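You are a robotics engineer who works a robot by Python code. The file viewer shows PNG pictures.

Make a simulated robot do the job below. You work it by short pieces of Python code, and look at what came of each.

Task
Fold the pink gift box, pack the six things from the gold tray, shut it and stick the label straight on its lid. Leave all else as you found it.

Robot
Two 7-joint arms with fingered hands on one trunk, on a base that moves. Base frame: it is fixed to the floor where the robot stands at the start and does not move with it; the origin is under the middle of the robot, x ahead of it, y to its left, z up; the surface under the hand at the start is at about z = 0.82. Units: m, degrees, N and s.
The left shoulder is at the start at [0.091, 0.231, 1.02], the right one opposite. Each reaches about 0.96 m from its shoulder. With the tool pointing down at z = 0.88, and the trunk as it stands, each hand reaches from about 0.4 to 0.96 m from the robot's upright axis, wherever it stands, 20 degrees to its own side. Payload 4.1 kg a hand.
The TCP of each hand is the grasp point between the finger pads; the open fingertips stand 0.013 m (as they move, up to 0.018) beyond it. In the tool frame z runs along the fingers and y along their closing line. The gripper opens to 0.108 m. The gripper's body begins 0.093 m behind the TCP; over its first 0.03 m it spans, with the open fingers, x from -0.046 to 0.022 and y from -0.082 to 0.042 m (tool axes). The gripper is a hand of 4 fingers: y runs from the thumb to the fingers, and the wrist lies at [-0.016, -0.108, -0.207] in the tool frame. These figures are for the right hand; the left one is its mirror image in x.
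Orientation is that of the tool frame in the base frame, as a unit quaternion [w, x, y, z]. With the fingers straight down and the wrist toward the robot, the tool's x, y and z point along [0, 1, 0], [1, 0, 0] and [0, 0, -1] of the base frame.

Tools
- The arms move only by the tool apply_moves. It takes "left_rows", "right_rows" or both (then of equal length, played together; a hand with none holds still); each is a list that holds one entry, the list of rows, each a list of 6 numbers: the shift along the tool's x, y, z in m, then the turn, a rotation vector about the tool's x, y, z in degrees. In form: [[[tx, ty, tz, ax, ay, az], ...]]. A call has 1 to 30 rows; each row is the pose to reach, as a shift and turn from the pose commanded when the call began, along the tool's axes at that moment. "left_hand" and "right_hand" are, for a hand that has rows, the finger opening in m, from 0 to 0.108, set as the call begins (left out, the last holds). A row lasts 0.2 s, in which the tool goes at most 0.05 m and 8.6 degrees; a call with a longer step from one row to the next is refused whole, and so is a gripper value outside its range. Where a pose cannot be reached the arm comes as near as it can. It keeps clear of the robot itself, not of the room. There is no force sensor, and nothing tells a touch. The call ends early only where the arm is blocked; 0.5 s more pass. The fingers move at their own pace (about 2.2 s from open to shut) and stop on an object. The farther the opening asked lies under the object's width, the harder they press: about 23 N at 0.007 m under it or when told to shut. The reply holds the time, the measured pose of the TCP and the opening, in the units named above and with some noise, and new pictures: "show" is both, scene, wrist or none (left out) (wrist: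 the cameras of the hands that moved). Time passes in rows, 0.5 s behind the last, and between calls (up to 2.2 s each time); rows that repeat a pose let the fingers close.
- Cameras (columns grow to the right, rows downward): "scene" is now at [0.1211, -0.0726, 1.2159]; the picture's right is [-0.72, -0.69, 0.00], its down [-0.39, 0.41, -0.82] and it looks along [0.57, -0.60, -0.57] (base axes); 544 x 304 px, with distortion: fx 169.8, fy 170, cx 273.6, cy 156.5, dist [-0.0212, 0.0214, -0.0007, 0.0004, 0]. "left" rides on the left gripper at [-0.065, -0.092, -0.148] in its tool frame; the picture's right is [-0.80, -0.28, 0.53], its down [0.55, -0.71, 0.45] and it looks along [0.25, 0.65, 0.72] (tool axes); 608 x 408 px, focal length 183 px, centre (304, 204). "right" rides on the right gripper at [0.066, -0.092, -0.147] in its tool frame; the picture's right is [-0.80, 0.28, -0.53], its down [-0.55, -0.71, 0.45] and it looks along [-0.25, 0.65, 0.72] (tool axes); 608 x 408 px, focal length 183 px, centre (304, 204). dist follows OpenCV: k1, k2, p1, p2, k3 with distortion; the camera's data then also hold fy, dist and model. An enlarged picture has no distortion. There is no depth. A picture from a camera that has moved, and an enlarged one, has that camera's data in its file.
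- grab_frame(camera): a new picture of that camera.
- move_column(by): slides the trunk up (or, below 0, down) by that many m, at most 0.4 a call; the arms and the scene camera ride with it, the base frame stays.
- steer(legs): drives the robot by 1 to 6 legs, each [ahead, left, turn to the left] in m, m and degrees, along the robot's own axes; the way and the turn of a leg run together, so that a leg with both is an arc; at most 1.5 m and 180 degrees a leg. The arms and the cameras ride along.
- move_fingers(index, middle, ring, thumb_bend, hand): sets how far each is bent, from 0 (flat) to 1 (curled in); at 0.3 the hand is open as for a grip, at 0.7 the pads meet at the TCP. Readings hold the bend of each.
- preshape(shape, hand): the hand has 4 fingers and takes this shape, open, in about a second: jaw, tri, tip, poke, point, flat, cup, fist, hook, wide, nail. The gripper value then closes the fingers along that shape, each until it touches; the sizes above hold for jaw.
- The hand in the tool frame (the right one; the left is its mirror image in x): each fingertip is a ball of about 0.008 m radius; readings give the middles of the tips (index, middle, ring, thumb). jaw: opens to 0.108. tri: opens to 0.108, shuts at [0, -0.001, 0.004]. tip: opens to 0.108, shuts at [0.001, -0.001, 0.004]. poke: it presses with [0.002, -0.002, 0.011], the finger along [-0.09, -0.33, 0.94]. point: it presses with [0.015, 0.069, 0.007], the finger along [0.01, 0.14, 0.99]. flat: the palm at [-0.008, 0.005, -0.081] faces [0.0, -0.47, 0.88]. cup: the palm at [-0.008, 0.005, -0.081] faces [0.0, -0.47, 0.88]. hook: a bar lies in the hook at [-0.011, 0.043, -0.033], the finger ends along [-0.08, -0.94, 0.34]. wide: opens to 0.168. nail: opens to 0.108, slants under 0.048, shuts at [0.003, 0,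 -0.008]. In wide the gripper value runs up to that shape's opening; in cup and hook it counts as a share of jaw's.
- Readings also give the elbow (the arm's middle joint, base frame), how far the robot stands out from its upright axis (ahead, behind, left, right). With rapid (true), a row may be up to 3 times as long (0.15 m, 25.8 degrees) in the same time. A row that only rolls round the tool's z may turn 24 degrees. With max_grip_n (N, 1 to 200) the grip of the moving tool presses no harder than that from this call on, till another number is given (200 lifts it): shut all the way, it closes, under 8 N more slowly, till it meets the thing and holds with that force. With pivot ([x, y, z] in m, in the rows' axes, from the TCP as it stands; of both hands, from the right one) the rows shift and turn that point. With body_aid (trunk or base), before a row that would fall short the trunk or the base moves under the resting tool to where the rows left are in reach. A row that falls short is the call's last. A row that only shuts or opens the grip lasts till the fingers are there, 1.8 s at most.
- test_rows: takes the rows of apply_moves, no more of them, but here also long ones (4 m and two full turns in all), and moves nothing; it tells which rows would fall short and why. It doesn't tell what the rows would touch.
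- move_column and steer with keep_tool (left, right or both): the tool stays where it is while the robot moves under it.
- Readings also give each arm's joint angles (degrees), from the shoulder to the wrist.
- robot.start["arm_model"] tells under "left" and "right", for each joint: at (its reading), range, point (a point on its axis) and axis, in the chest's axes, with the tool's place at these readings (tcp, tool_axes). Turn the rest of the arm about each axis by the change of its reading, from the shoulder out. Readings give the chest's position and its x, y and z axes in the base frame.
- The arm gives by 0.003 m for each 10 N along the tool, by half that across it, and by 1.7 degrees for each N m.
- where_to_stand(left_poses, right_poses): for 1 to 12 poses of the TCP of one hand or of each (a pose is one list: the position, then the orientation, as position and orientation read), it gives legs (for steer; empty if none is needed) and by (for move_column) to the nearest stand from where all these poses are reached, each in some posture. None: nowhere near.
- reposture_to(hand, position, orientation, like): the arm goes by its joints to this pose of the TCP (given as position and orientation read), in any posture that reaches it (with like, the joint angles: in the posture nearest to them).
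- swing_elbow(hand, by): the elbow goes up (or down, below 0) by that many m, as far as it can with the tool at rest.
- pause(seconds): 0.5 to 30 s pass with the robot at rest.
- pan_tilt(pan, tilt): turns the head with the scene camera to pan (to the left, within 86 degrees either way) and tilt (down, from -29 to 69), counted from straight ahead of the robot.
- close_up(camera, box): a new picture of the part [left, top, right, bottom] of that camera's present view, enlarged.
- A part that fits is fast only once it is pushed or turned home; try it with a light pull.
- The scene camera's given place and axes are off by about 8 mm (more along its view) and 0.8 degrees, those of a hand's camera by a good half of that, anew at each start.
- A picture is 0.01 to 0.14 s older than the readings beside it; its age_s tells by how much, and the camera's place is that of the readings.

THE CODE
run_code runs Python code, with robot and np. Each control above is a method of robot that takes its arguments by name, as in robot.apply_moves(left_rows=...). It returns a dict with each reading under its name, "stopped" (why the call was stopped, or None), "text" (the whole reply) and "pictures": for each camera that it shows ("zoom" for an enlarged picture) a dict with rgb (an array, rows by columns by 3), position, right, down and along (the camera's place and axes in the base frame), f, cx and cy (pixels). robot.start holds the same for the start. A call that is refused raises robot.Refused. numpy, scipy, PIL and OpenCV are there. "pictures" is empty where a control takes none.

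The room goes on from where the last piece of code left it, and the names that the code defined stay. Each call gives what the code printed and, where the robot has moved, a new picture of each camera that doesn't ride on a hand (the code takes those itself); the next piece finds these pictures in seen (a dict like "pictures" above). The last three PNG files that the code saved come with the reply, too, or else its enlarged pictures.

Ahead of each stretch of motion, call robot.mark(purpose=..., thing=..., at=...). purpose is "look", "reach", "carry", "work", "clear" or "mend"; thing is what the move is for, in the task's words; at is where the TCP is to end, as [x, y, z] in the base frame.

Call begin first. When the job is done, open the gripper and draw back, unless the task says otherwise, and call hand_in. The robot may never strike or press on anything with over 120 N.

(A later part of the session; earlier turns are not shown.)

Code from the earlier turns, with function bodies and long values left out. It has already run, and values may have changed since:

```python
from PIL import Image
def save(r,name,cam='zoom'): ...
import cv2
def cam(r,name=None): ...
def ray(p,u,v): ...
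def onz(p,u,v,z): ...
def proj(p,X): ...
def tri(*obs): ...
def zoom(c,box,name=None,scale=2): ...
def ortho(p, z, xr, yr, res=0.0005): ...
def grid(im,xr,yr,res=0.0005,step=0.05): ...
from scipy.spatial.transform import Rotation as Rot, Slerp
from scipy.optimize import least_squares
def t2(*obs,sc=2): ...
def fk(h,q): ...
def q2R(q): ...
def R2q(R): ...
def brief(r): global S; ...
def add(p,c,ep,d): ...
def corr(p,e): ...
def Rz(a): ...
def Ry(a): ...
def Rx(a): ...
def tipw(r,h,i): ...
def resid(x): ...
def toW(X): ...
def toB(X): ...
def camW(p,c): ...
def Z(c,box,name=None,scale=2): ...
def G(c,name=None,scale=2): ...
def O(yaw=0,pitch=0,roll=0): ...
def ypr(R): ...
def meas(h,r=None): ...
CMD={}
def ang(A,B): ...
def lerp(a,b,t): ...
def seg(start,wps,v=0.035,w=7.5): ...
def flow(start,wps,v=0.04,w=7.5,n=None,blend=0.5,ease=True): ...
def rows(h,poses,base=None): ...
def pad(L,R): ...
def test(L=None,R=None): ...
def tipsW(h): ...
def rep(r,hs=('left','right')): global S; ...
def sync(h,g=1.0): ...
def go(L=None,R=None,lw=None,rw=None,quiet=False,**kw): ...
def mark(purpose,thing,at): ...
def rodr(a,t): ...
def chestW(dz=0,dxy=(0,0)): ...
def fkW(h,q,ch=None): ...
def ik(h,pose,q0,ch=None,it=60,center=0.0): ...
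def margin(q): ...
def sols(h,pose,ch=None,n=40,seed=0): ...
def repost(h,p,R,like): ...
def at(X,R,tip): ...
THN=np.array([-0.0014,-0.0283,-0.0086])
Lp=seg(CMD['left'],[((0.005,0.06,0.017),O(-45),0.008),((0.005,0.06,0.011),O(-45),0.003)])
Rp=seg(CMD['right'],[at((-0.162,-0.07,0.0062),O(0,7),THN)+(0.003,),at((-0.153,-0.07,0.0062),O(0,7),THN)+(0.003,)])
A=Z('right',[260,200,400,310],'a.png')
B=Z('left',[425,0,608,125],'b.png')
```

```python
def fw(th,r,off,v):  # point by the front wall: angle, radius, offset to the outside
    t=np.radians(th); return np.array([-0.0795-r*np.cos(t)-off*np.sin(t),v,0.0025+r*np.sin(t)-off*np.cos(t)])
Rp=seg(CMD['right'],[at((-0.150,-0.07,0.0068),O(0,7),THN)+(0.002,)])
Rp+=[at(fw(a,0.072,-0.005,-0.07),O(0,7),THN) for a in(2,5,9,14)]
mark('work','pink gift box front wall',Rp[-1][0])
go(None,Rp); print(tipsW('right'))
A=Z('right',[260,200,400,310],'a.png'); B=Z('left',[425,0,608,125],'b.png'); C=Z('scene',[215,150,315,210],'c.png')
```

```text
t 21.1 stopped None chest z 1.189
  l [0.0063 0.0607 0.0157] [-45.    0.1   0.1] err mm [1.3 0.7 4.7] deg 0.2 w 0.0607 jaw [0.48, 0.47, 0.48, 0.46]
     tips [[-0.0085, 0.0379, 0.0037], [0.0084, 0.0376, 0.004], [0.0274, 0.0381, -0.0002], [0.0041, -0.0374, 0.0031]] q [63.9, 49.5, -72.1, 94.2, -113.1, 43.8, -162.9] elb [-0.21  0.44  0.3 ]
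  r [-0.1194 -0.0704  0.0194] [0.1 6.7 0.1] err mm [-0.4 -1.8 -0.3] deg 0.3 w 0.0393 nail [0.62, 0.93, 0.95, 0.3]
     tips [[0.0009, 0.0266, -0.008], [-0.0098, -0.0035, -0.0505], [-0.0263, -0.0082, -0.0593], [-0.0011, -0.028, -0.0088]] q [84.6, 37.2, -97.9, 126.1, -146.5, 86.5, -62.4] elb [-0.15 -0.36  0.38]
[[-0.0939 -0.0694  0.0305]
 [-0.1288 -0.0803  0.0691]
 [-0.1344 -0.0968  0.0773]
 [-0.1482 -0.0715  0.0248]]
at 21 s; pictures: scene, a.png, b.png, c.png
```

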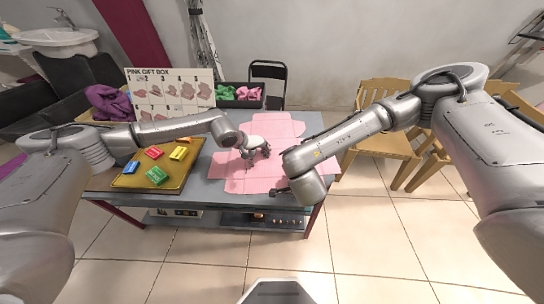

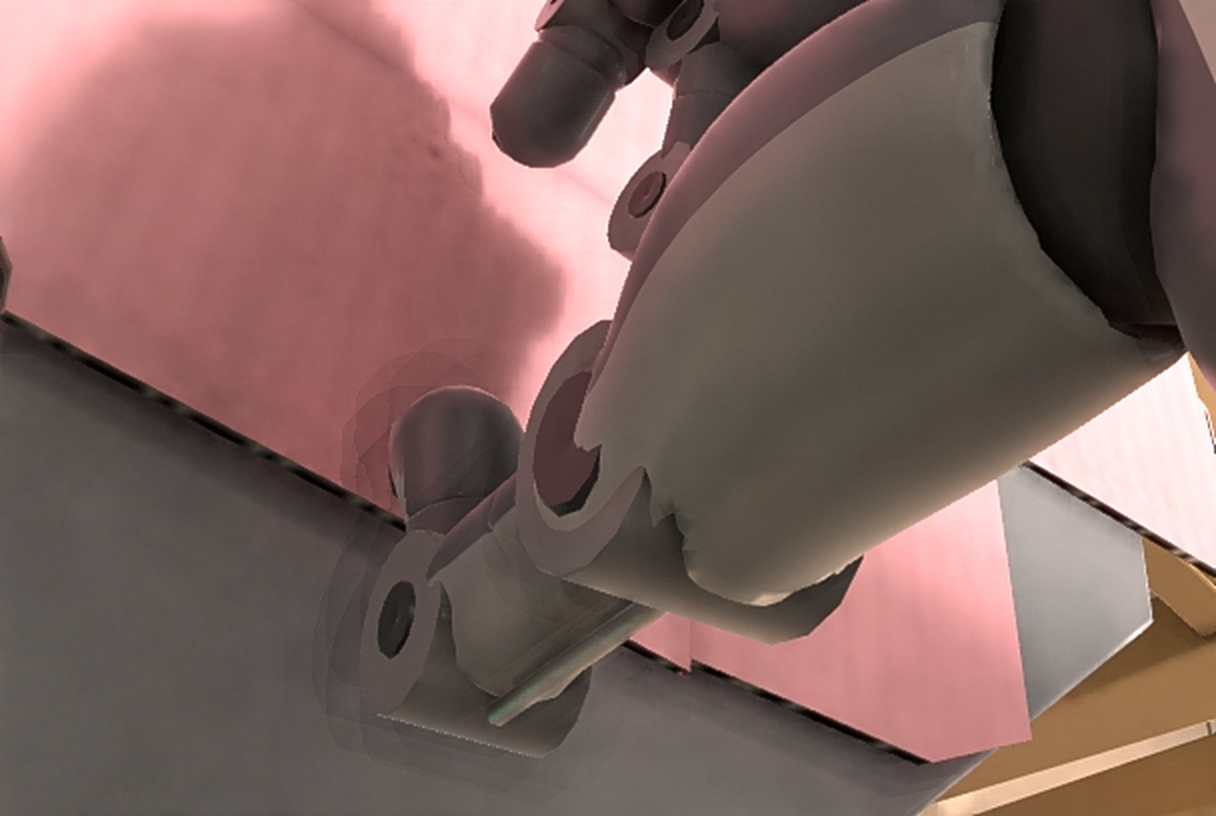

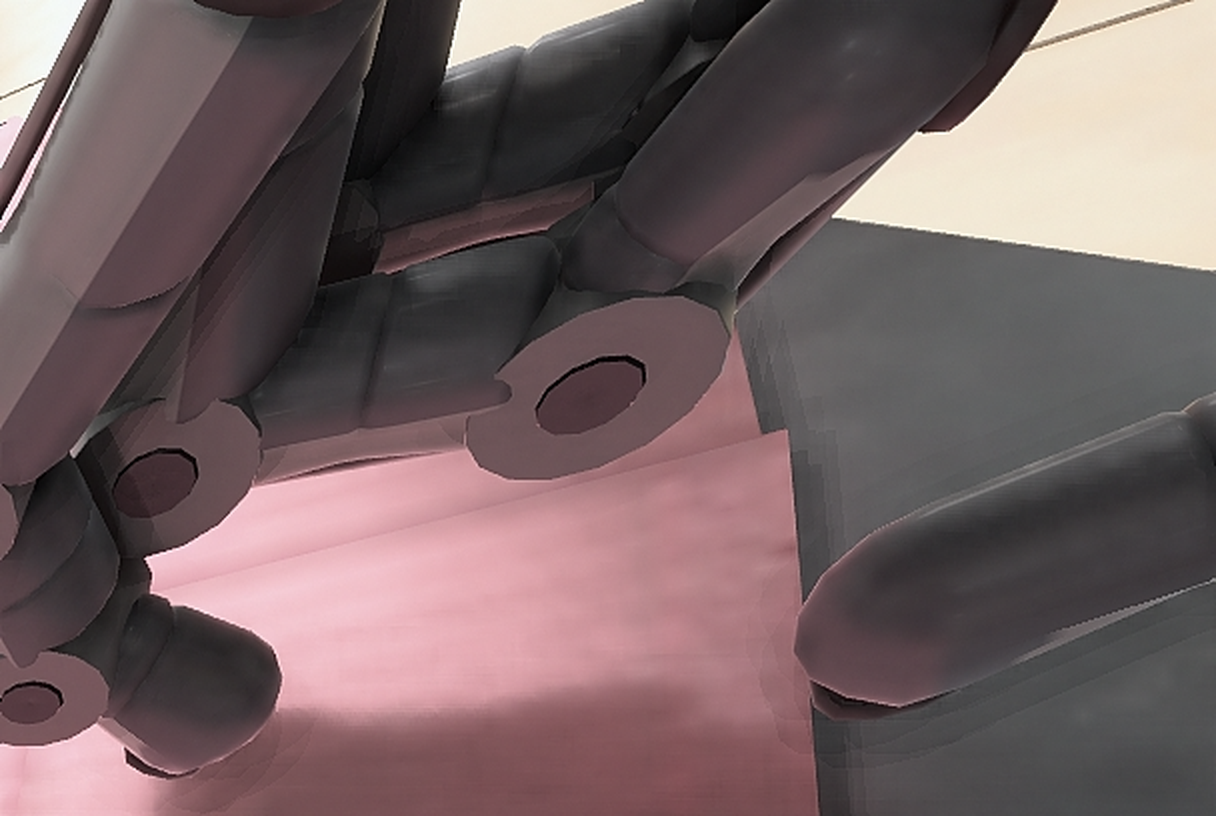

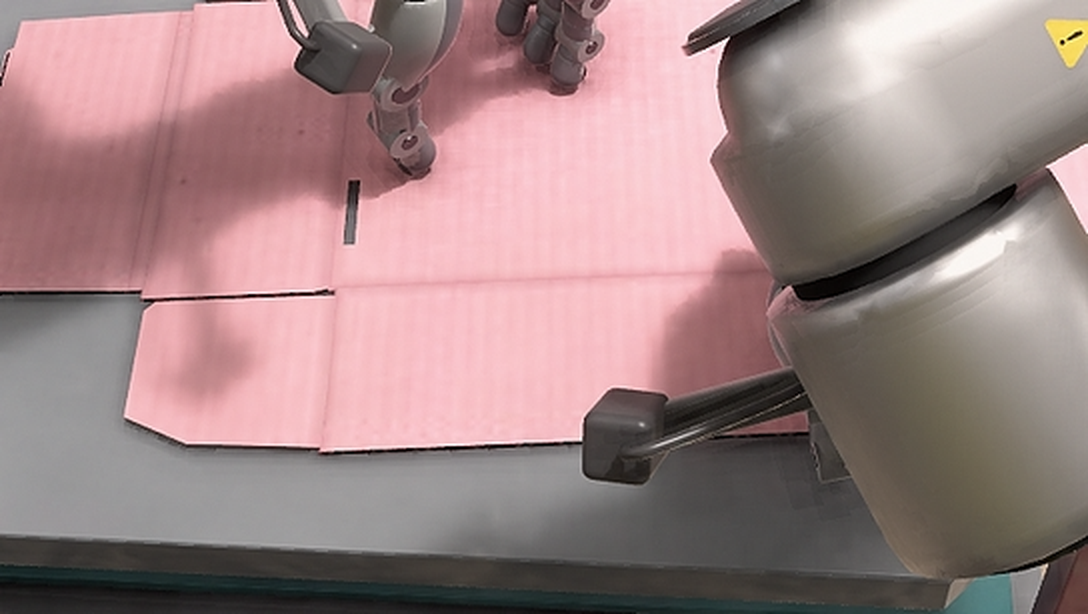

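```python
def onplane(p,u,v,P0,n):
    o,d=ray(p,u/2-.25,v/2-.25); n=np.array(n,float); return o+d*((np.array(P0)-o)@n)/(d@n)
pR,RR=meas('right')
def tool(X,h='right'):
    p,R=meas(h); return R.T@(X-p)
print('thumb IP',tool(onplane(A,397,618,pR+RR@[0.009,0,0],RR[:,0])),'MCP',tool(onplane(A,568,445,pR+RR@[0.009,0,0],RR[:,0])))
print('index DIP',tool(onplane(B,30,703,pR+RR@[0.011,0,0],RR[:,0])))
print('mid PIP',tool(onplane(B,157,482,pR+RR@[0.0,0,0],RR[:,0])),'mid DIP',tool(onplane(B,590,394,pR+RR@[0.0,0,0],RR[:,0])))
for uv in[(812,685),(830,714),(870,718),(915,704)]: print('thumb nail',tool(onplane(B,*uv,pR+RR@[0.004,0,0],RR[:,0])))
B2=Z('left',[525,70,595,117],'a.png')
C2=Z('left',[530,0,608,52],'b.png')
Zs=Z('scene',[190,108,355,201])
xr=(-0.2,0.42);yr=(-0.32,0.32)
Image.fromarray(grid(ortho(Zs,0.003,xr,yr),xr,yr)).save('c.png')
```

```text
thumb IP [ 0.009  -0.0512 -0.028 ] MCP [ 0.009  -0.0382 -0.0503]
index DIP [ 0.011   0.0452 -0.0204]
mid PIP [-0.      0.0369 -0.0367] mid DIP [-0.      0.0061 -0.0374]
thumb nail [ 0.004  -0.0183 -0.0069]
thumb nail [ 0.004  -0.0209 -0.0032]
thumb nail [ 0.004  -0.0237 -0.0023]
thumb nail [ 0.004  -0.0259 -0.0036]
at 21 s; pictures: a.png, b.png, c.png
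```

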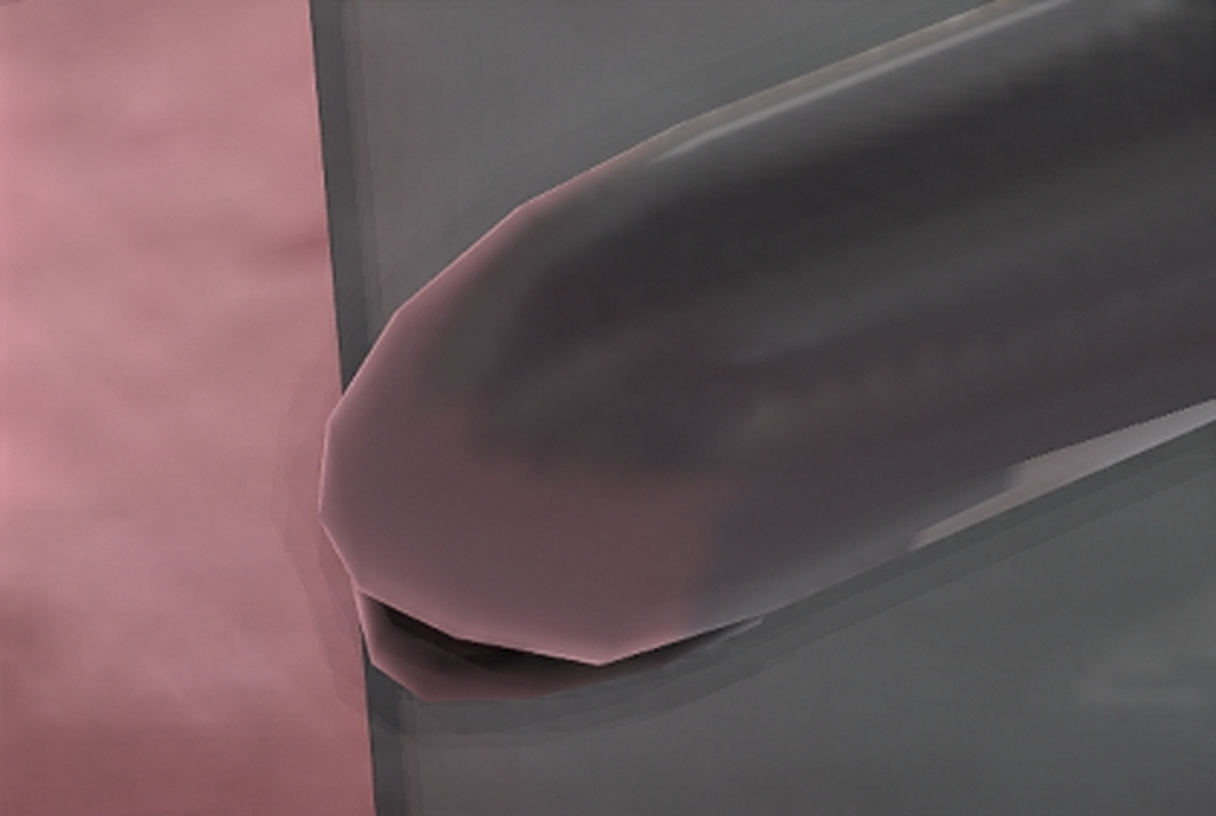

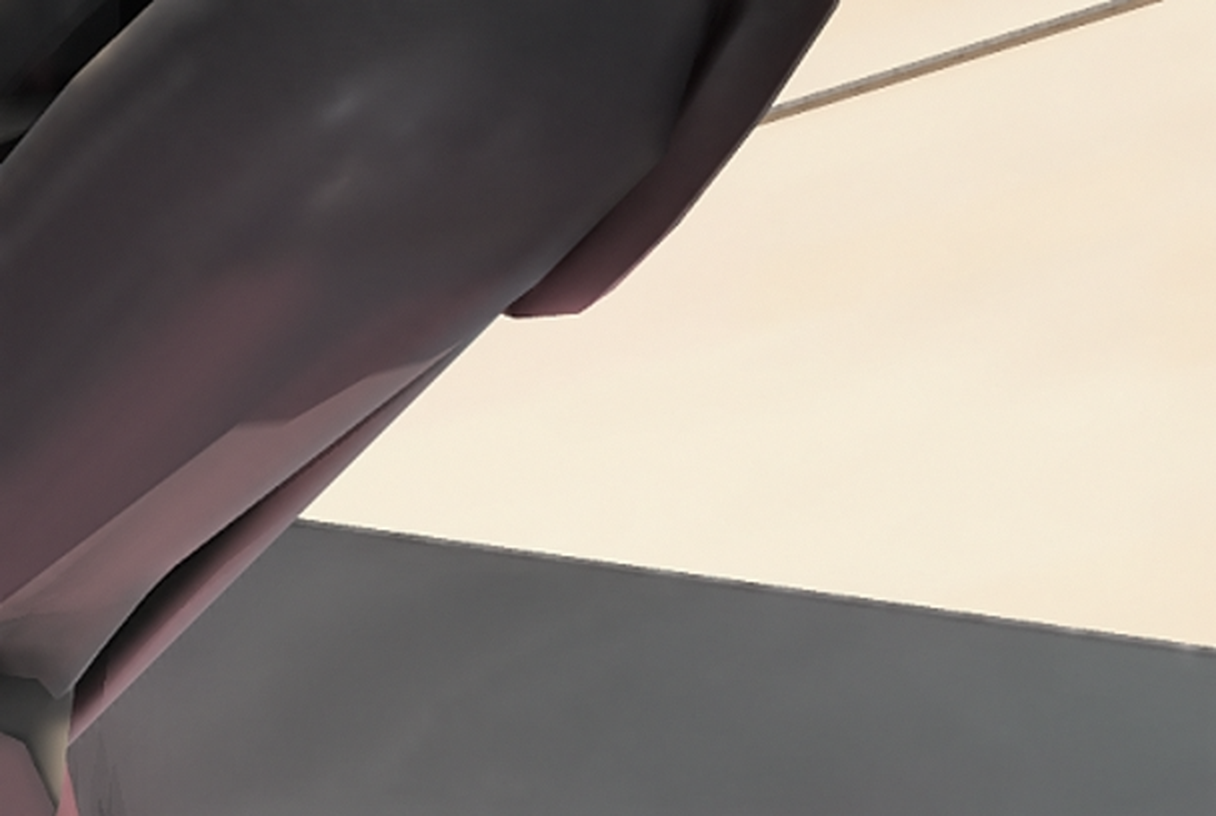

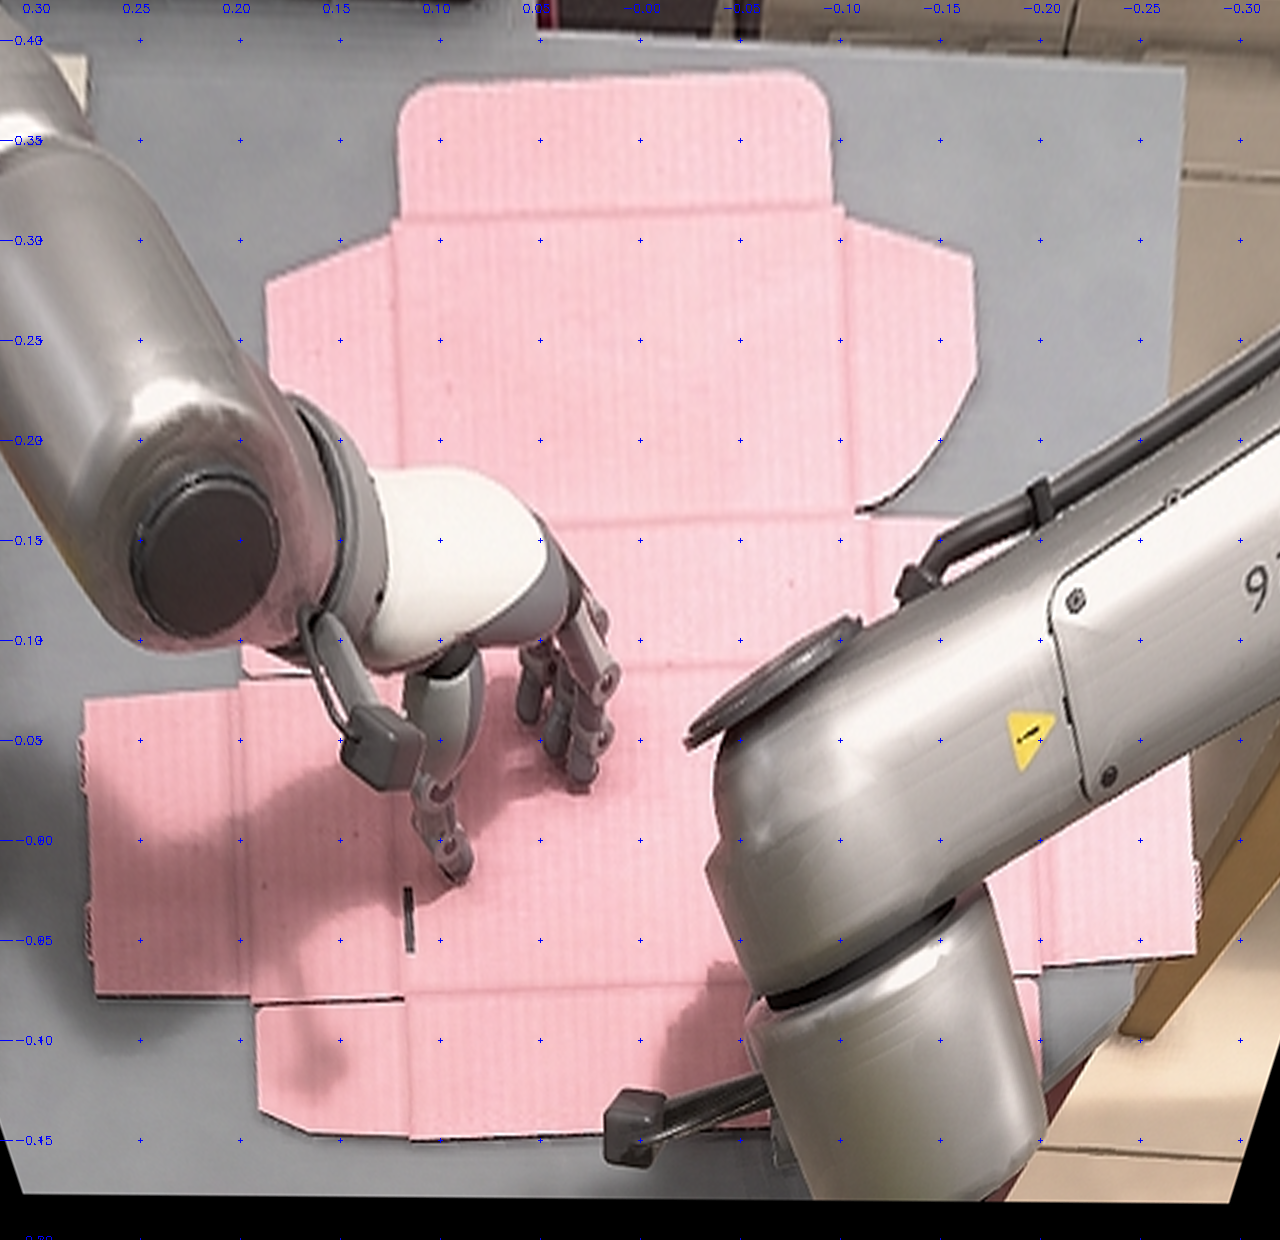

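```python
PAN={'base':(None,None,None,[(-.0795,-.124),(.0795,-.124),(.0795,.124),(-.0795,.124)]),
'F':('base',(-.0795,0),(-1,0),[(-.0795,-.121),(-.1525,-.121),(-.1525,.121),(-.0795,.121)]),
'B':('base',(.0795,0),(1,0),[(.0795,-.121),(.153,-.121),(.153,.121),(.0795,.121)]),
'lid':('B',(.153,0),(1,0),[(.153,-.113),(.308,-.113),(.308,.113),(.153,.113)]),
'tuck':('lid',(.308,0),(1,0),[(.308,-.108),(.36,-.108),(.371,-.103),(.376,-.092),(.376,.092),(.371,.103),(.36,.108),(.308,.108)])}
for sd_,g in(('L',1),('R',-1)):
    m=lambda L:[(a,b*g) for a,b in L]
    PAN['d'+sd_]=('lid',(0,.113*g),(0,g),m([(.155,.113),(.16,.13),(.171,.144),(.195,.162),(.222,.177),(.2796,.177),(.301,.113)]))
    PAN['eF'+sd_]=('F',(0,.121*g),(0,g),m([(-.083,.121),(-.083,.193),(-.086,.196),(-.135,.196),(-.147,.171),(-.15,.121)]))
    PAN['eB'+sd_]=('B',(0,.121*g),(0,g),m([(.083,.121),(.083,.193),(.086,.196),(.135,.196),(.147,.171),(.15,.121)]))
    PAN['s'+sd_]=('base',(0,.124*g),(0,g),m([(-.0805,.124),(-.0805,.198),(.0805,.198),(.0805,.124)]))
    PAN['t'+sd_]=('s'+sd_,(0,.198*g),(0,g),m([(-.077,.198),(-.077,.2045),(.077,.2045),(.077,.198)]))
    PAN['i'+sd_]=('t'+sd_,(0,.2045*g),(0,g),m([(-.077,.2045),(-.0736,.2755),(.0736,.2755),(.077,.2045)]))
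BX={k:0.0 for k in PAN if k!='base'}; BX.update(x=0.006,y=0.0,yaw=2.1,z=0.002,rx=0.0,ry=0.0)
def panT(k,st):
    if k=='base': return Rz(st['yaw'])@Ry(st['ry'])@Rx(st['rx']),np.array([st['x'],st['y'],st['z']])
    par,h,d,_=PAN[k]; R,t=panT(par,st); h=np.array([*h,0.]); a=np.cross([*d,0.],[0,0,1.])
    Ri=rodr(a,np.radians(st[k])); return R@Ri,t+R@(h-Ri@h)
def bp(k,u,v,n=0.0,st=None,**kw):
    st=dict(st or BX); st.update(kw); R,t=panT(k,st); return t+R@np.array([u,v,n])
def bw(u,v,w): # box frame -> W (w from the table)
    return Rz(BX['yaw'])@np.array([u,v,0.])+[BX['x'],BX['y'],w]
def bO(yaw=0,pitch=0,roll=0): return O(yaw+BX['yaw'],pitch,roll)
def overlay(p,name,st=None,pts=None,scale=2):
    im=np.array(Image.fromarray(p['rgb']).resize((p['rgb'].shape[1]*scale,p['rgb'].shape[0]*scale),Image.LANCZOS))
    for k in PAN:
        P=np.array([bp(k,u,v,st=st) for u,v in PAN[k][3]])
        for a,b in zip(P,np.roll(P,-1,0)):
            Q=np.linspace(a,b,14); ok=(Q-p['position'])@p['along']>0.02
            for uv in (proj(p,Q[ok]) if ok.any() else []):
                c=(uv+.25*(scale==2))*scale
                if abs(c).max()<1e4: cv2.circle(im,(int(round(c[0])),int(round(c[1]))),1,(0,60,255),-1)
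    if pts is not None:
        for uv in proj(p,pts): cv2.drawMarker(im,tuple(int(a) for a in (uv+.25)*scale),(0,200,0),0,10,1)
    Image.fromarray(im).save(name)
def fitbox(obs,free,apply=True,prior=None):
    """obs: (picture,panel,u,v,col,row) in doubled pixels"""
    sc={k:(.001 if k in'xyz' else 1.) for k in free}
    def st_(x):
        st=dict(BX); st.update({k:BX[k]+a*sc[k] for k,a in zip(free,x)}); return st
    def f(x):
        st=st_(x); out=[]
        for p,k,u,v,a,b in obs:
            o,d=ray(p,a/2-.25,b/2-.25); X=bp(k,u,v,st=st)-o; out+=list((X-d*(X@d))*1000)
        return np.r_[out,x*0.01]
    so=least_squares(f,np.zeros(len(free))); st=st_(so.x)
    print({k:round(st[k],4 if k in'xyz' else 1) for k in free},'res mm',np.round(np.linalg.norm(so.fun[:3*len(obs)].reshape(-1,3),axis=1),1))
    if apply: BX.update(st)
    return st
overlay(Zs,'a.png')
for nm,p,R in [('hold',(-0.06,0.10,0.04),O(-45,-22)),('hold2',(-0.09,-0.01,0.04),O(-47,-22))]:
    q,e,pts=ik('left',(np.array(p),R),S['left_joint angles'],center=0.3); print(nm,np.round(q),e,pts[3])
    test(flow(CMD['left'],[(np.array(p),R)]))
```

```text
hold [  80.   51.  -88.   97.  -96.   58. -162.] 5.1939340194558615e-06 [-0.1871  0.4197  0.3841]
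every row is in reach
left fingertips at the last pose, as now bent (base frame): [[0.517, -0.505, 0.843], [0.532, -0.495, 0.843], [0.547, -0.485, 0.846], [0.487, -0.441, 0.871]]
hold2 [  85.   37.  -90.   95.  -98.   59. -150.] 1.1851315802512581e-05 [-0.1476  0.3296  0.3853]
every row is in reach
left fingertips at the last pose, as now bent (base frame): [[0.468, -0.609, 0.843], [0.483, -0.599, 0.843], [0.499, -0.59, 0.846], [0.441, -0.544, 0.871]]
at 21 s; pictures: scene, a.png
```

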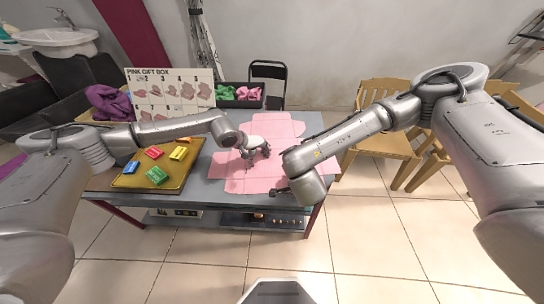

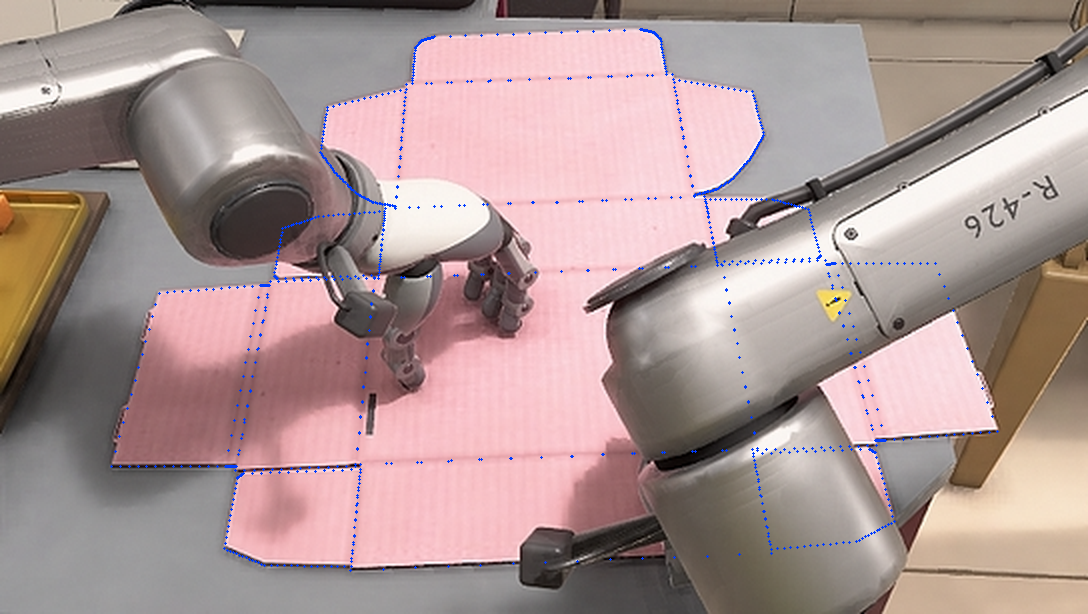

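```python
FL=np.array([0.01,0.114,-0.021]); HR=O(-47,-22)
Lp=flow(CMD['left'],[((-0.005,0.068,0.045),O(-45,-4)),at((0.005,0.025,0.037),HR,FL)])
Rp=flow(CMD['right'],[((-0.15,-0.12,0.05),O(5,5)),at((-0.215,-0.225,0.02),O(15,5),THN)])
t=test(Lp,Rp)
if 'short' not in t['text']:
    mark('mend','pink gift box',Lp[-1][0])
    go(Lp,Rp)
    r=robot.preshape(shape='flat',hand='left'); rep(r,('left',)); print(tipsW('left'))
    Zs=Z('scene',[200,110,350,205],'a.png'); A=G('right','b.png')
```

```text
every row is in reach
left fingertips at the last pose, as now bent (base frame): [[0.497, -0.501, 0.863], [0.512, -0.491, 0.863], [0.527, -0.482, 0.866], [0.469, -0.436, 0.892]]
right fingertips at the last pose, as now bent (base frame): [[0.354, -0.762, 0.844], [0.321, -0.776, 0.884], [0.318, -0.794, 0.892], [0.3, -0.77, 0.841]]
t 23.1 stopped None chest z 1.1894
  l [-0.0794  0.101   0.061 ] [-47.  -21.7  -0.2] err mm [ 0.4 -0.3  0.8] deg 0.3 w 0.0599 jaw [0.48, 0.47, 0.48, 0.48]
     tips [[-0.0085, 0.0379, 0.0037], [0.01, 0.0376, 0.0055], [0.0274, 0.0381, -0.0002], [0.0047, -0.0377, 0.0033]] q [72.6, 52.5, -76.0, 101.8, -100.3, 66.3, -162.0] elb [-0.2   0.43  0.36]
  r [-0.1867 -0.2173  0.014 ] [15.   4.9 -0. ] err mm [ 0.7 -1.1  0.1] deg 0.1 w 0.0396 nail [0.62, 0.93, 0.95, 0.3]
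     tips [[0.0009, 0.0266, -0.008], [-0.0098, -0.0035, -0.0505], [-0.0263, -0.0082, -0.0593], [-0.0011, -0.028, -0.0088]] q [79.2, 68.0, -107.7, 144.4, -164.4, 66.2, -76.5] elb [-0.25 -0.53  0.41]
t 24.0 stopped None chest z 1.1894
  l [-0.0793  0.101   0.0609] [-47.  -21.7  -0.2] err mm [ 0.5 -0.2  0.7] deg 0.3 w 0.1037 flat [0.02, 0.01, 0.03, 0.74]
     tips [[-0.0126, 0.1024, -0.0235], [0.0116, 0.1128, -0.0198], [0.0347, 0.1021, -0.0226], [-0.0134, 0.0487, -0.0246]] q [72.6, 52.4, -76.0, 101.8, -100.3, 66.3, -162.0] elb [-0.2   0.43  0.36]
[[-0.0178  0.0164  0.0449]
 [ 0.0056  0.0268  0.0375]
 [ 0.0164  0.0491  0.044 ]
 [-0.052   0.0521  0.0658]]
at 24 s; pictures: scene, a.png, b.png
```

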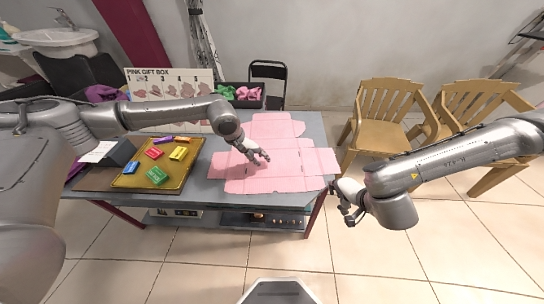

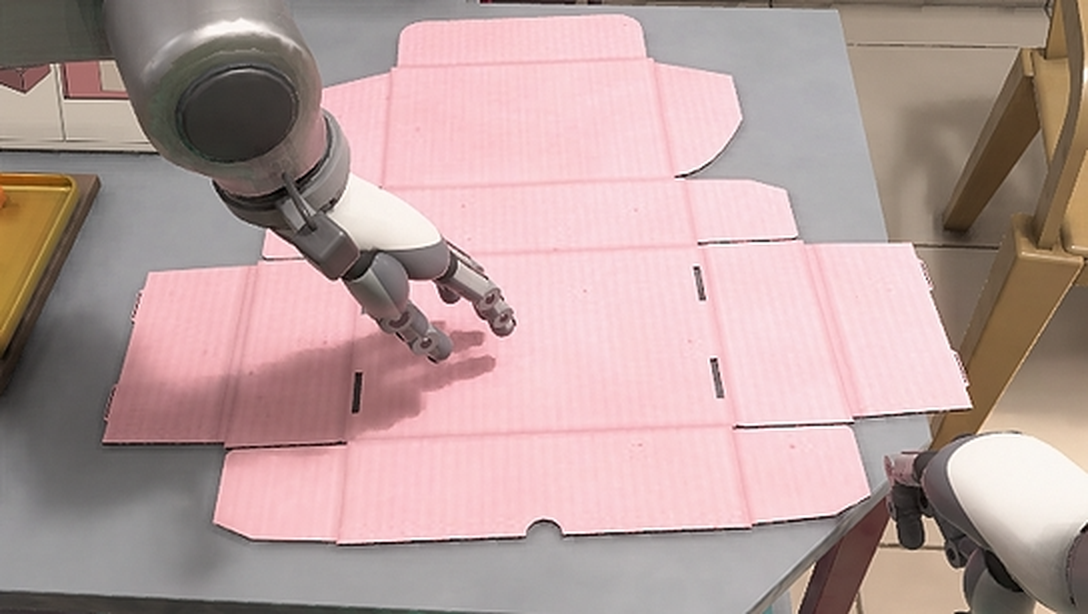

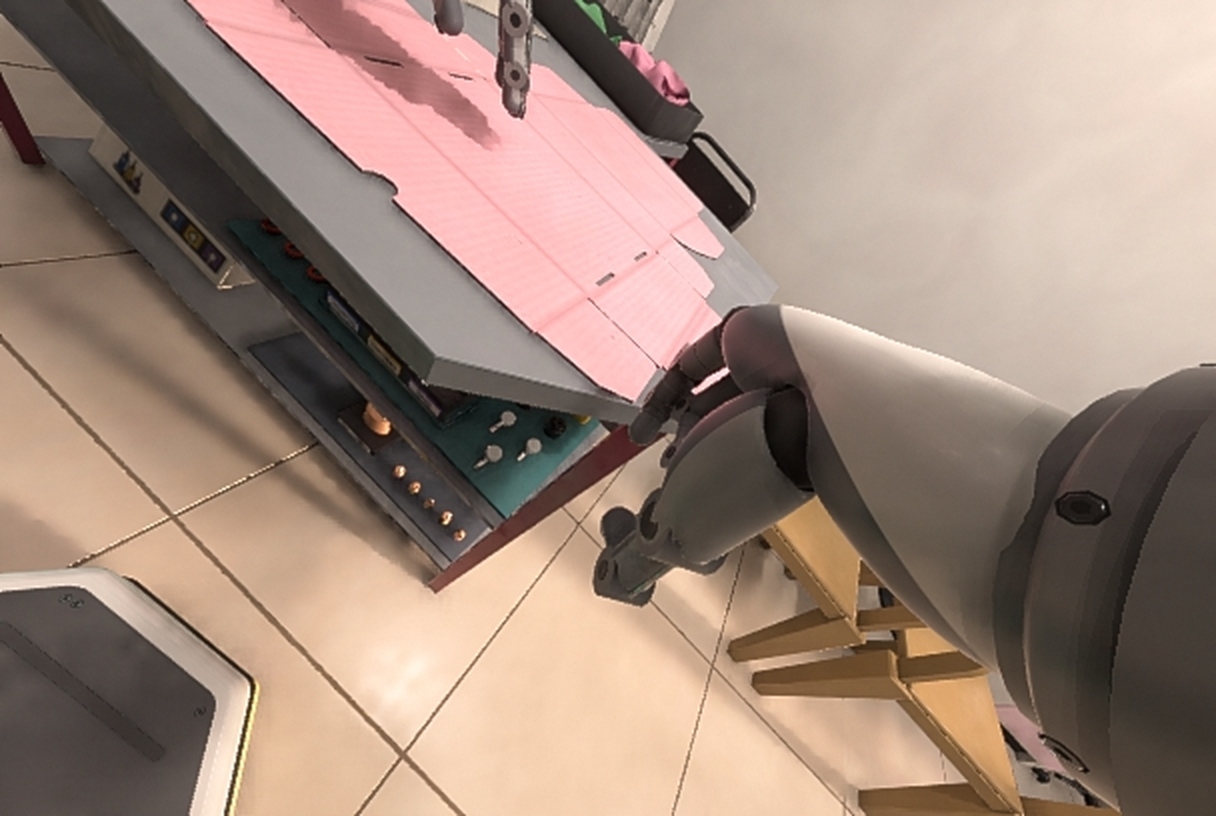

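```python
FL=np.array([0.0116,0.1128,-0.0198])
Lp=seg(CMD['left'],[at((0.026,0.03,0.016),O(-50,-22),FL)+(0.015,),at((0.028,0.03,0.006),O(-50,-22),FL)+(0.004,)])
Lp+=flow(Lp[-1],[at((0.02,-0.087,0.006),O(-60,-22),FL)],v=0.018)
Rp=flow(CMD['right'],[at((-0.185,-0.24,0.035),O(35,20),THN)],n=6)
t=test(Lp,Rp)
if 'short' not in t['text']:
    mark('carry','pink gift box',Lp[-1][0])
    go(Lp,Rp); print(tipsW('left'))
    Zs=Z('scene',[215,110,385,215]); BX.update(x=-0.002,y=-0.117); overlay(Zs,'a.png'); A=G('right'); overlay(A,'b.png')
```

```text
left hand would fall short: row 11, 12, 13, 14 (row 11: joint 7 at its end (1 is at the shoulder); short by 0.003 m and 1.0 degrees; another posture of the arm reaches the last pose; with body_aid the robot looks for a place from which the rows are in reach)
left fingertips at the last pose, as now bent (base frame): [[0.527, -0.671, 0.835], [0.553, -0.67, 0.826], [0.572, -0.654, 0.834], [0.51, -0.625, 0.855]]
right fingertips at the last pose, as now bent (base frame): [[0.373, -0.765, 0.873], [0.338, -0.794, 0.903], [0.34, -0.812, 0.909], [0.327, -0.789, 0.856]]
at 24 s; pictures: scene
```

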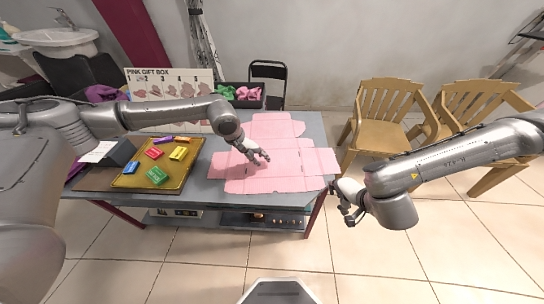

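```python
Lp=seg(CMD['left'],[at((0.030,0.03,0.016),O(-48,-22),FL)+(0.015,),at((0.032,0.03,0.006),O(-48,-22),FL)+(0.004,)])
Lp+=flow(Lp[-1],[at((0.024,-0.087,0.006),O(-54,-22),FL)],v=0.018)
t=test(Lp,Rp)
if 'short' not in t['text']:
    mark('carry','pink gift box',Lp[-1][0])
    go(Lp,Rp); print(tipsW('left'))
    Zs=Z('scene',[215,110,385,215]); BX.update(x=-0.002,y=-0.117); overlay(Zs,'a.png'); A=G('right'); overlay(A,'b.png')
```

```text
every row is in reach
left fingertips at the last pose, as now bent (base frame): [[0.531, -0.674, 0.835], [0.556, -0.671, 0.826], [0.574, -0.652, 0.834], [0.509, -0.631, 0.855]]
right fingertips at the last pose, as now bent (base frame): [[0.373, -0.765, 0.873], [0.338, -0.794, 0.903], [0.34, -0.812, 0.909], [0.327, -0.789, 0.856]]
t 27.8 stopped None chest z 1.1901
  l [-0.0511 -0.0023  0.0316] [-53.6 -21.4   0.2] err mm [0.1 0.9 1.7] deg 0.7 w 0.1037 flat [0.0, 0.0, 0.0, 0.3]
     tips [[-0.0134, 0.1045, -0.0268], [0.0114, 0.1149, -0.0211], [0.0358, 0.1053, -0.0258], [-0.0146, 0.0535, -0.03]] q [74.9, 35.8, -77.5, 87.7, -101.9, 65.8, -166.4] elb [-0.16  0.34  0.33]
  r [-0.1618 -0.2219  0.0374] [35. 20.  0.] err mm [-0.2 -0.   0.8] deg 0.1 w 0.0395 nail [0.62, 0.93, 0.95, 0.3]
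     tips [[0.0009, 0.0266, -0.008], [-0.0098, -0.0035, -0.0505], [-0.0263, -0.0082, -0.0593], [-0.0011, -0.028, -0.0088]] q [35.5, 83.2, -60.5, 139.5, -165.2, 34.3, -114.2] elb [-0.41 -0.62  0.34]
[[ 0.0016 -0.0964  0.0183]
 [ 0.0261 -0.0878  0.0093]
 [ 0.0415 -0.0676  0.0173]
 [-0.0268 -0.0599  0.0399]]
at 28 s; pictures: scene, a.png, b.png
```

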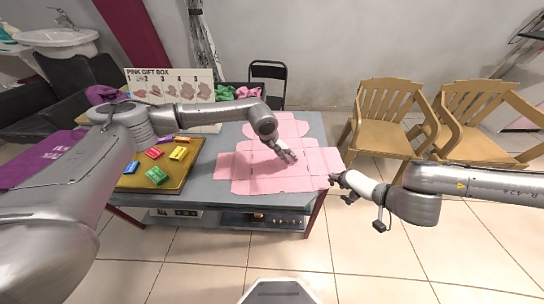

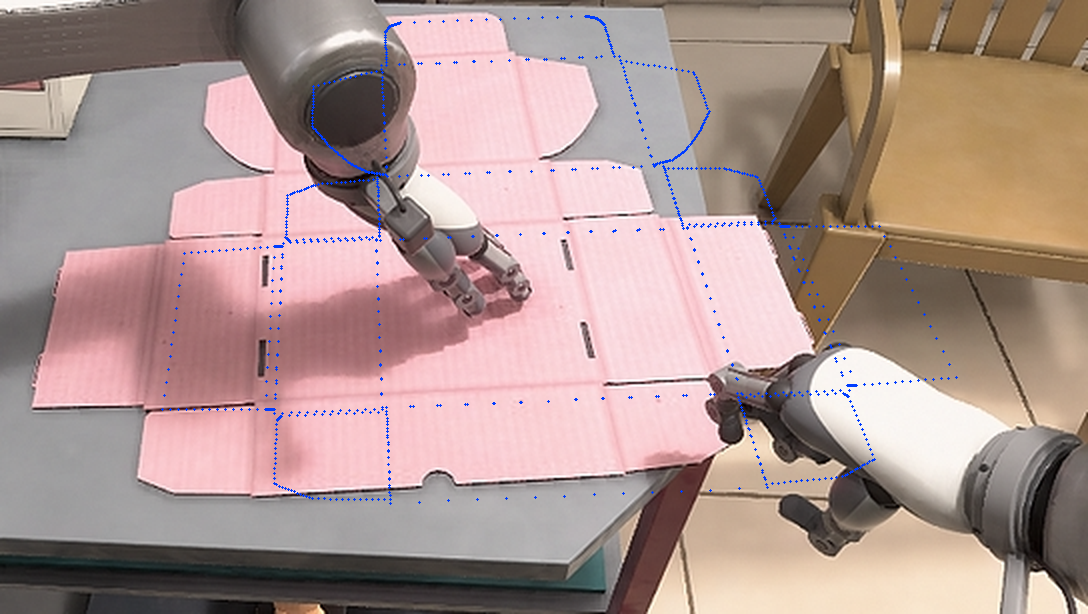

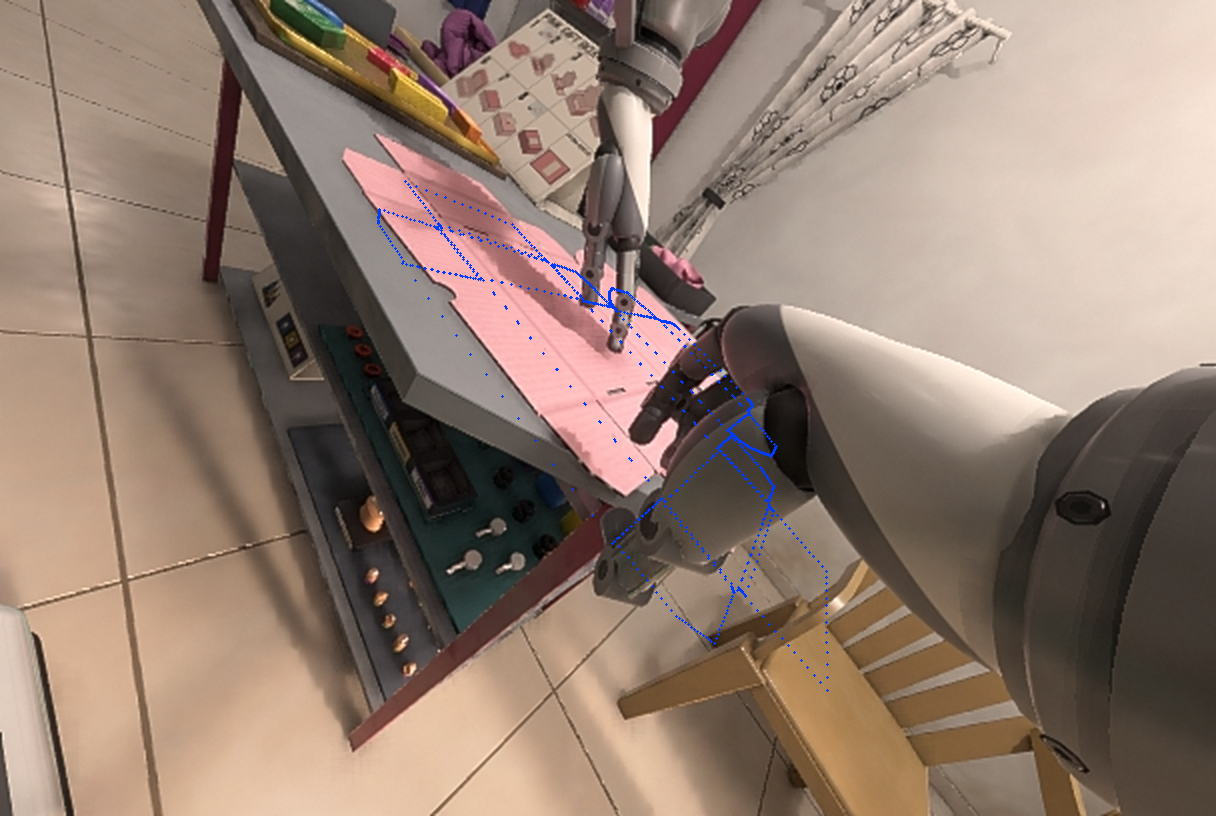

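```python
fitbox([(Zs,'iL',-.0736,.2755,33,405),(Zs,'iL',.0736,.2755,66,252),(Zs,'F',-.1525,.121,253,494),(Zs,'F',-.1525,-.121,626,471),(Zs,'dR',.2796,-.177,587,67),(Zs,'iR',.0736,-.2755,757,216)],['x','y','yaw'])
FL=np.array([0.0114,0.1149,-0.0211])
Lp=flow(CMD['left'],[at((0.028,-0.08,0.024),O(-53,-22),FL),at((0.036,0.005,0.024),O(-49,-22),FL),at((0.036,0.010,0.002),O(-49,-22),FL)],v=0.03)
Lp+=flow(Lp[-1],[at((0.032,-0.025,0.002),O(-50.5,-22),FL)],v=0.012)
t=test(Lp)
if 'short' not in t['text']:
    mark('mend','pink gift box',Lp[-1][0])
    go(Lp); print(tipsW('left'))
    Zs=Z('scene',[215,110,385,215]); overlay(Zs,'a.png')
```

```text
{'x': np.float64(0.0066), 'y': np.float64(-0.0252), 'yaw': np.float64(3.2)} res mm [0.8 1.6 0.9 1.6 1.3 1. ]
every row is in reach
left fingertips at the last pose, as now bent (base frame): [[0.55, -0.616, 0.832], [0.575, -0.611, 0.823], [0.593, -0.592, 0.831], [0.526, -0.578, 0.854]]
t 30.5 stopped None chest z 1.1908
  l [-0.0479  0.0565  0.027 ] [-49.6 -20.7   0.5] err mm [1.7 0.4 1.5] deg 1.7 w 0.1037 flat [0.0, 0.0, 0.0, 0.3]
     tips [[-0.0134, 0.1045, -0.0268], [0.0133, 0.1161, -0.0221], [0.0358, 0.1053, -0.0258], [-0.0146, 0.0535, -0.03]] q [72.2, 43.8, -77.1, 92.2, -102.6, 63.9, -165.9] elb [-0.18  0.39  0.33]
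  r [-0.1616 -0.2217  0.0374] [35.  20.  -0.1] err mm [-0.   0.2  0.8] deg 0.1 w 0.0395 nail [0.62, 0.93, 0.95, 0.3]
     tips [[0.0009, 0.0266, -0.008], [-0.0098, -0.0035, -0.0505], [-0.0263, -0.0082, -0.0593], [-0.0011, -0.028, -0.0088]] q [35.5, 83.2, -60.5, 139.4, -165.2, 34.2, -114.2] elb [-0.41 -0.62  0.34]
[[ 0.0114 -0.0338  0.0151]
 [ 0.0378 -0.0235  0.0068]
 [ 0.0492 -0.0023  0.0143]
 [-0.0198  0.0008  0.0361]]
at 30 s; pictures: scene, a.png
```

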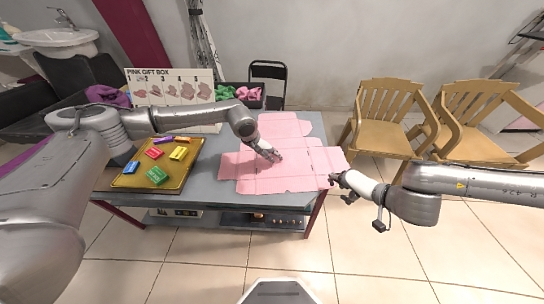

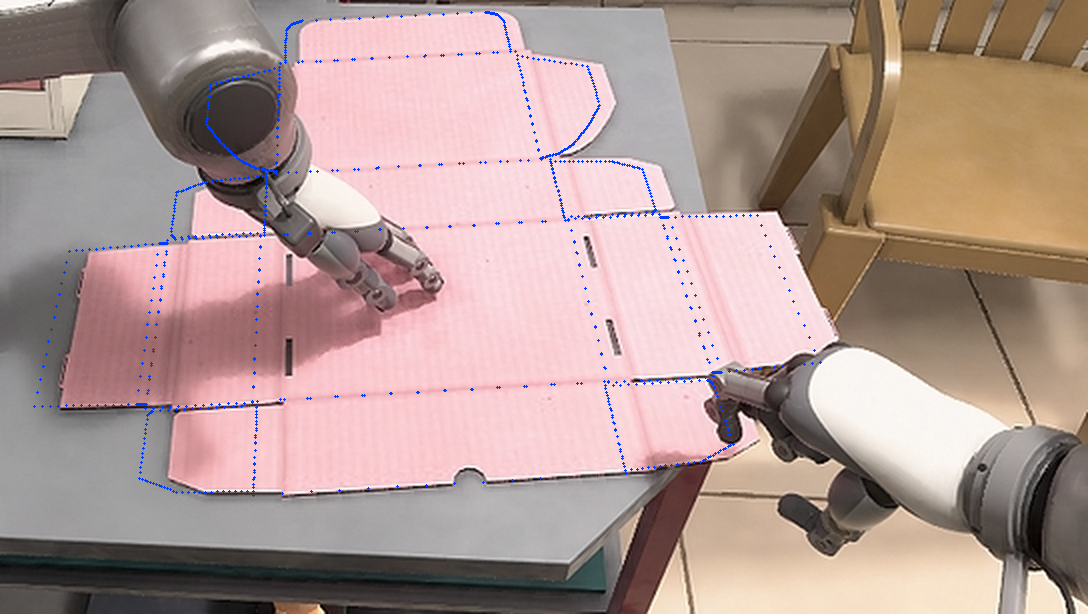

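```python
fitbox([(Zs,'iL',-.0736,.2755,60,406),(Zs,'iL',.0736,.2755,88,252),(Zs,'F',-.1525,.121,283,494),(Zs,'F',-.1525,-.121,657,465),(Zs,'dR',.2796,-.177,604,63),(Zs,'iR',.0736,-.2755,779,212)],['x','y','yaw'])
Lp=seg(CMD['left'],[at((0.031,-0.027,-0.003),O(-50.5,-22),FL)+(0.003,)])
Lp+=flow(Lp[-1],[at((0.024,-0.075,-0.003),O(-53,-22),FL)],v=0.012)
t=test(Lp)
if 'short' not in t['text']:
    mark('carry','pink gift box',Lp[-1][0])
    go(Lp); print(tipsW('left'))
    Zs=Z('scene',[215,110,385,215]); overlay(Zs,'a.png')
```

```text
{'x': np.float64(0.0085), 'y': np.float64(-0.0435), 'yaw': np.float64(3.7)} res mm [1.  2.  0.5 2.6 0.7 1.7]
every row is in reach
left fingertips at the last pose, as now bent (base frame): [[0.534, -0.663, 0.827], [0.561, -0.659, 0.818], [0.577, -0.641, 0.826], [0.512, -0.624, 0.849]]
t 32.5 stopped None chest z 1.1902
  l [-0.0503  0.0108  0.0258] [-52.1 -19.3   0.6] err mm [3.7 1.3 5.3] deg 2.9 w 0.1037 flat [0.0, 0.0, 0.0, 0.3]
     tips [[-0.0134, 0.1045, -0.0268], [0.0105, 0.1142, -0.0215], [0.0358, 0.1053, -0.0258], [-0.0146, 0.0535, -0.03]] q [73.5, 38.2, -77.3, 90.2, -104.1, 63.7, -164.4] elb [-0.16  0.35  0.32]
  r [-0.1617 -0.2216  0.0375] [35.  20.  -0.1] err mm [-0.1  0.3  0.9] deg 0.1 w 0.0395 nail [0.62, 0.93, 0.95, 0.3]
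     tips [[0.0009, 0.0266, -0.008], [-0.0098, -0.0035, -0.0505], [-0.0263, -0.0082, -0.0593], [-0.0011, -0.028, -0.0088]] q [35.6, 83.2, -60.6, 139.3, -165.2, 34.2, -114.2] elb [-0.4  -0.62  0.35]
[[ 0.0052 -0.0822  0.0164]
 [ 0.0287 -0.0733  0.0084]
 [ 0.0443 -0.0523  0.0157]
 [-0.0248 -0.0459  0.0362]]
at 32 s; pictures: scene, a.png
```

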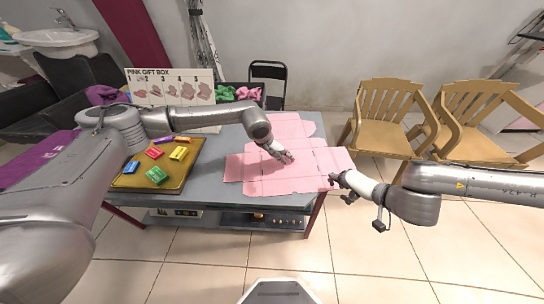

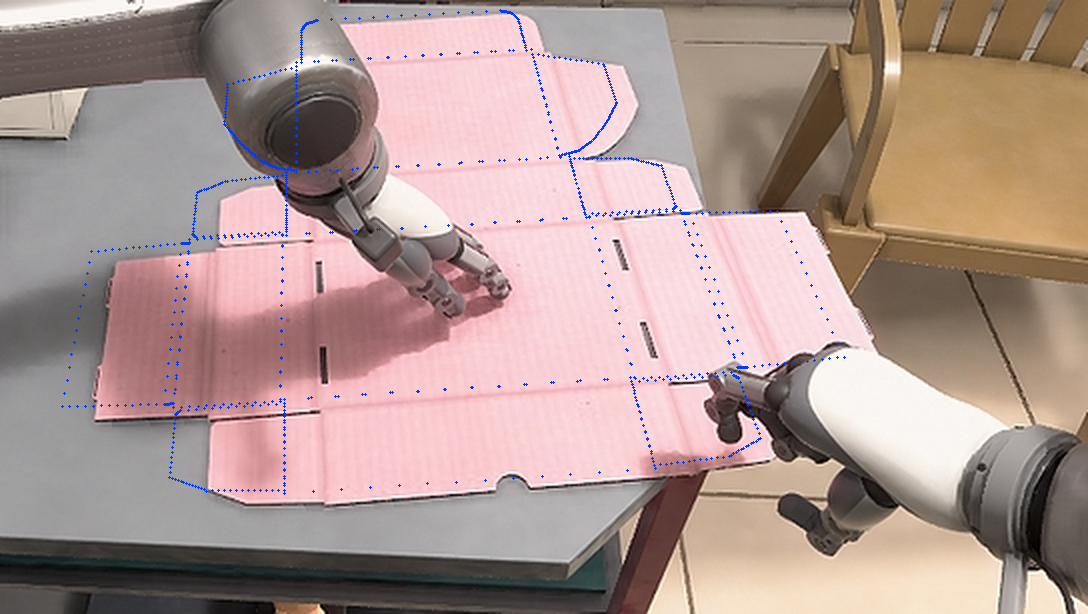

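```python
fitbox([(Zs,'iL',-.0736,.2755,95,419),(Zs,'iL',.0736,.2755,114,262),(Zs,'F',-.1525,.121,325,503),(Zs,'dR',.2796,-.177,625,65),(Zs,'iR',.0736,-.2755,806,213)],['x','y','yaw'])
Lp=flow(CMD['left'],[at((0.02,-0.195,-0.002),O(-60,-22),FL)],v=0.016)
t=test(Lp)
if 'short' not in t['text']:
    mark('carry','pink gift box',Lp[-1][0])
    go(Lp); print(tipsW('left'))
    BX['y']-=0.06
    Zs=Z('scene',[230,110,400,215]); overlay(Zs,'a.png')
```

```text
{'x': np.float64(0.0019), 'y': np.float64(-0.0672), 'yaw': np.float64(4.6)} res mm [0.2 2.3 1.1 1.1 0.7]
every row is in reach
left fingertips at the last pose, as now bent (base frame): [[0.51, -0.778, 0.828], [0.535, -0.776, 0.819], [0.556, -0.761, 0.827], [0.493, -0.736, 0.85]]
t 34.7 stopped None chest z 1.1902
  l [-0.046  -0.1018  0.0251] [-59.3 -19.4   0.3] err mm [ 1.1 -0.2  3.6] deg 2.7 w 0.1037 flat [0.0, 0.02, 0.0, 0.3]
     tips [[-0.0134, 0.1045, -0.0268], [0.0124, 0.1131, -0.0197], [0.0358, 0.1053, -0.0258], [-0.0146, 0.0535, -0.03]] q [77.5, 22.5, -77.4, 76.3, -102.0, 64.5, -170.2] elb [-0.14  0.25  0.31]
  r [-0.1618 -0.2218  0.0376] [35.  20.  -0.1] err mm [-0.2  0.1  1. ] deg 0.1 w 0.0395 nail [0.62, 0.93, 0.95, 0.3]
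     tips [[0.0009, 0.0266, -0.008], [-0.0098, -0.0035, -0.0505], [-0.0263, -0.0082, -0.0593], [-0.0011, -0.028, -0.0088]] q [35.6, 83.2, -60.5, 139.4, -165.2, 34.2, -114.2] elb [-0.4  -0.62  0.35]
[[-0.0027 -0.201   0.0156]
 [ 0.0225 -0.1928  0.0061]
 [ 0.0399 -0.1763  0.0146]
 [-0.0278 -0.1612  0.0355]]
at 35 s; pictures: scene, a.png
```

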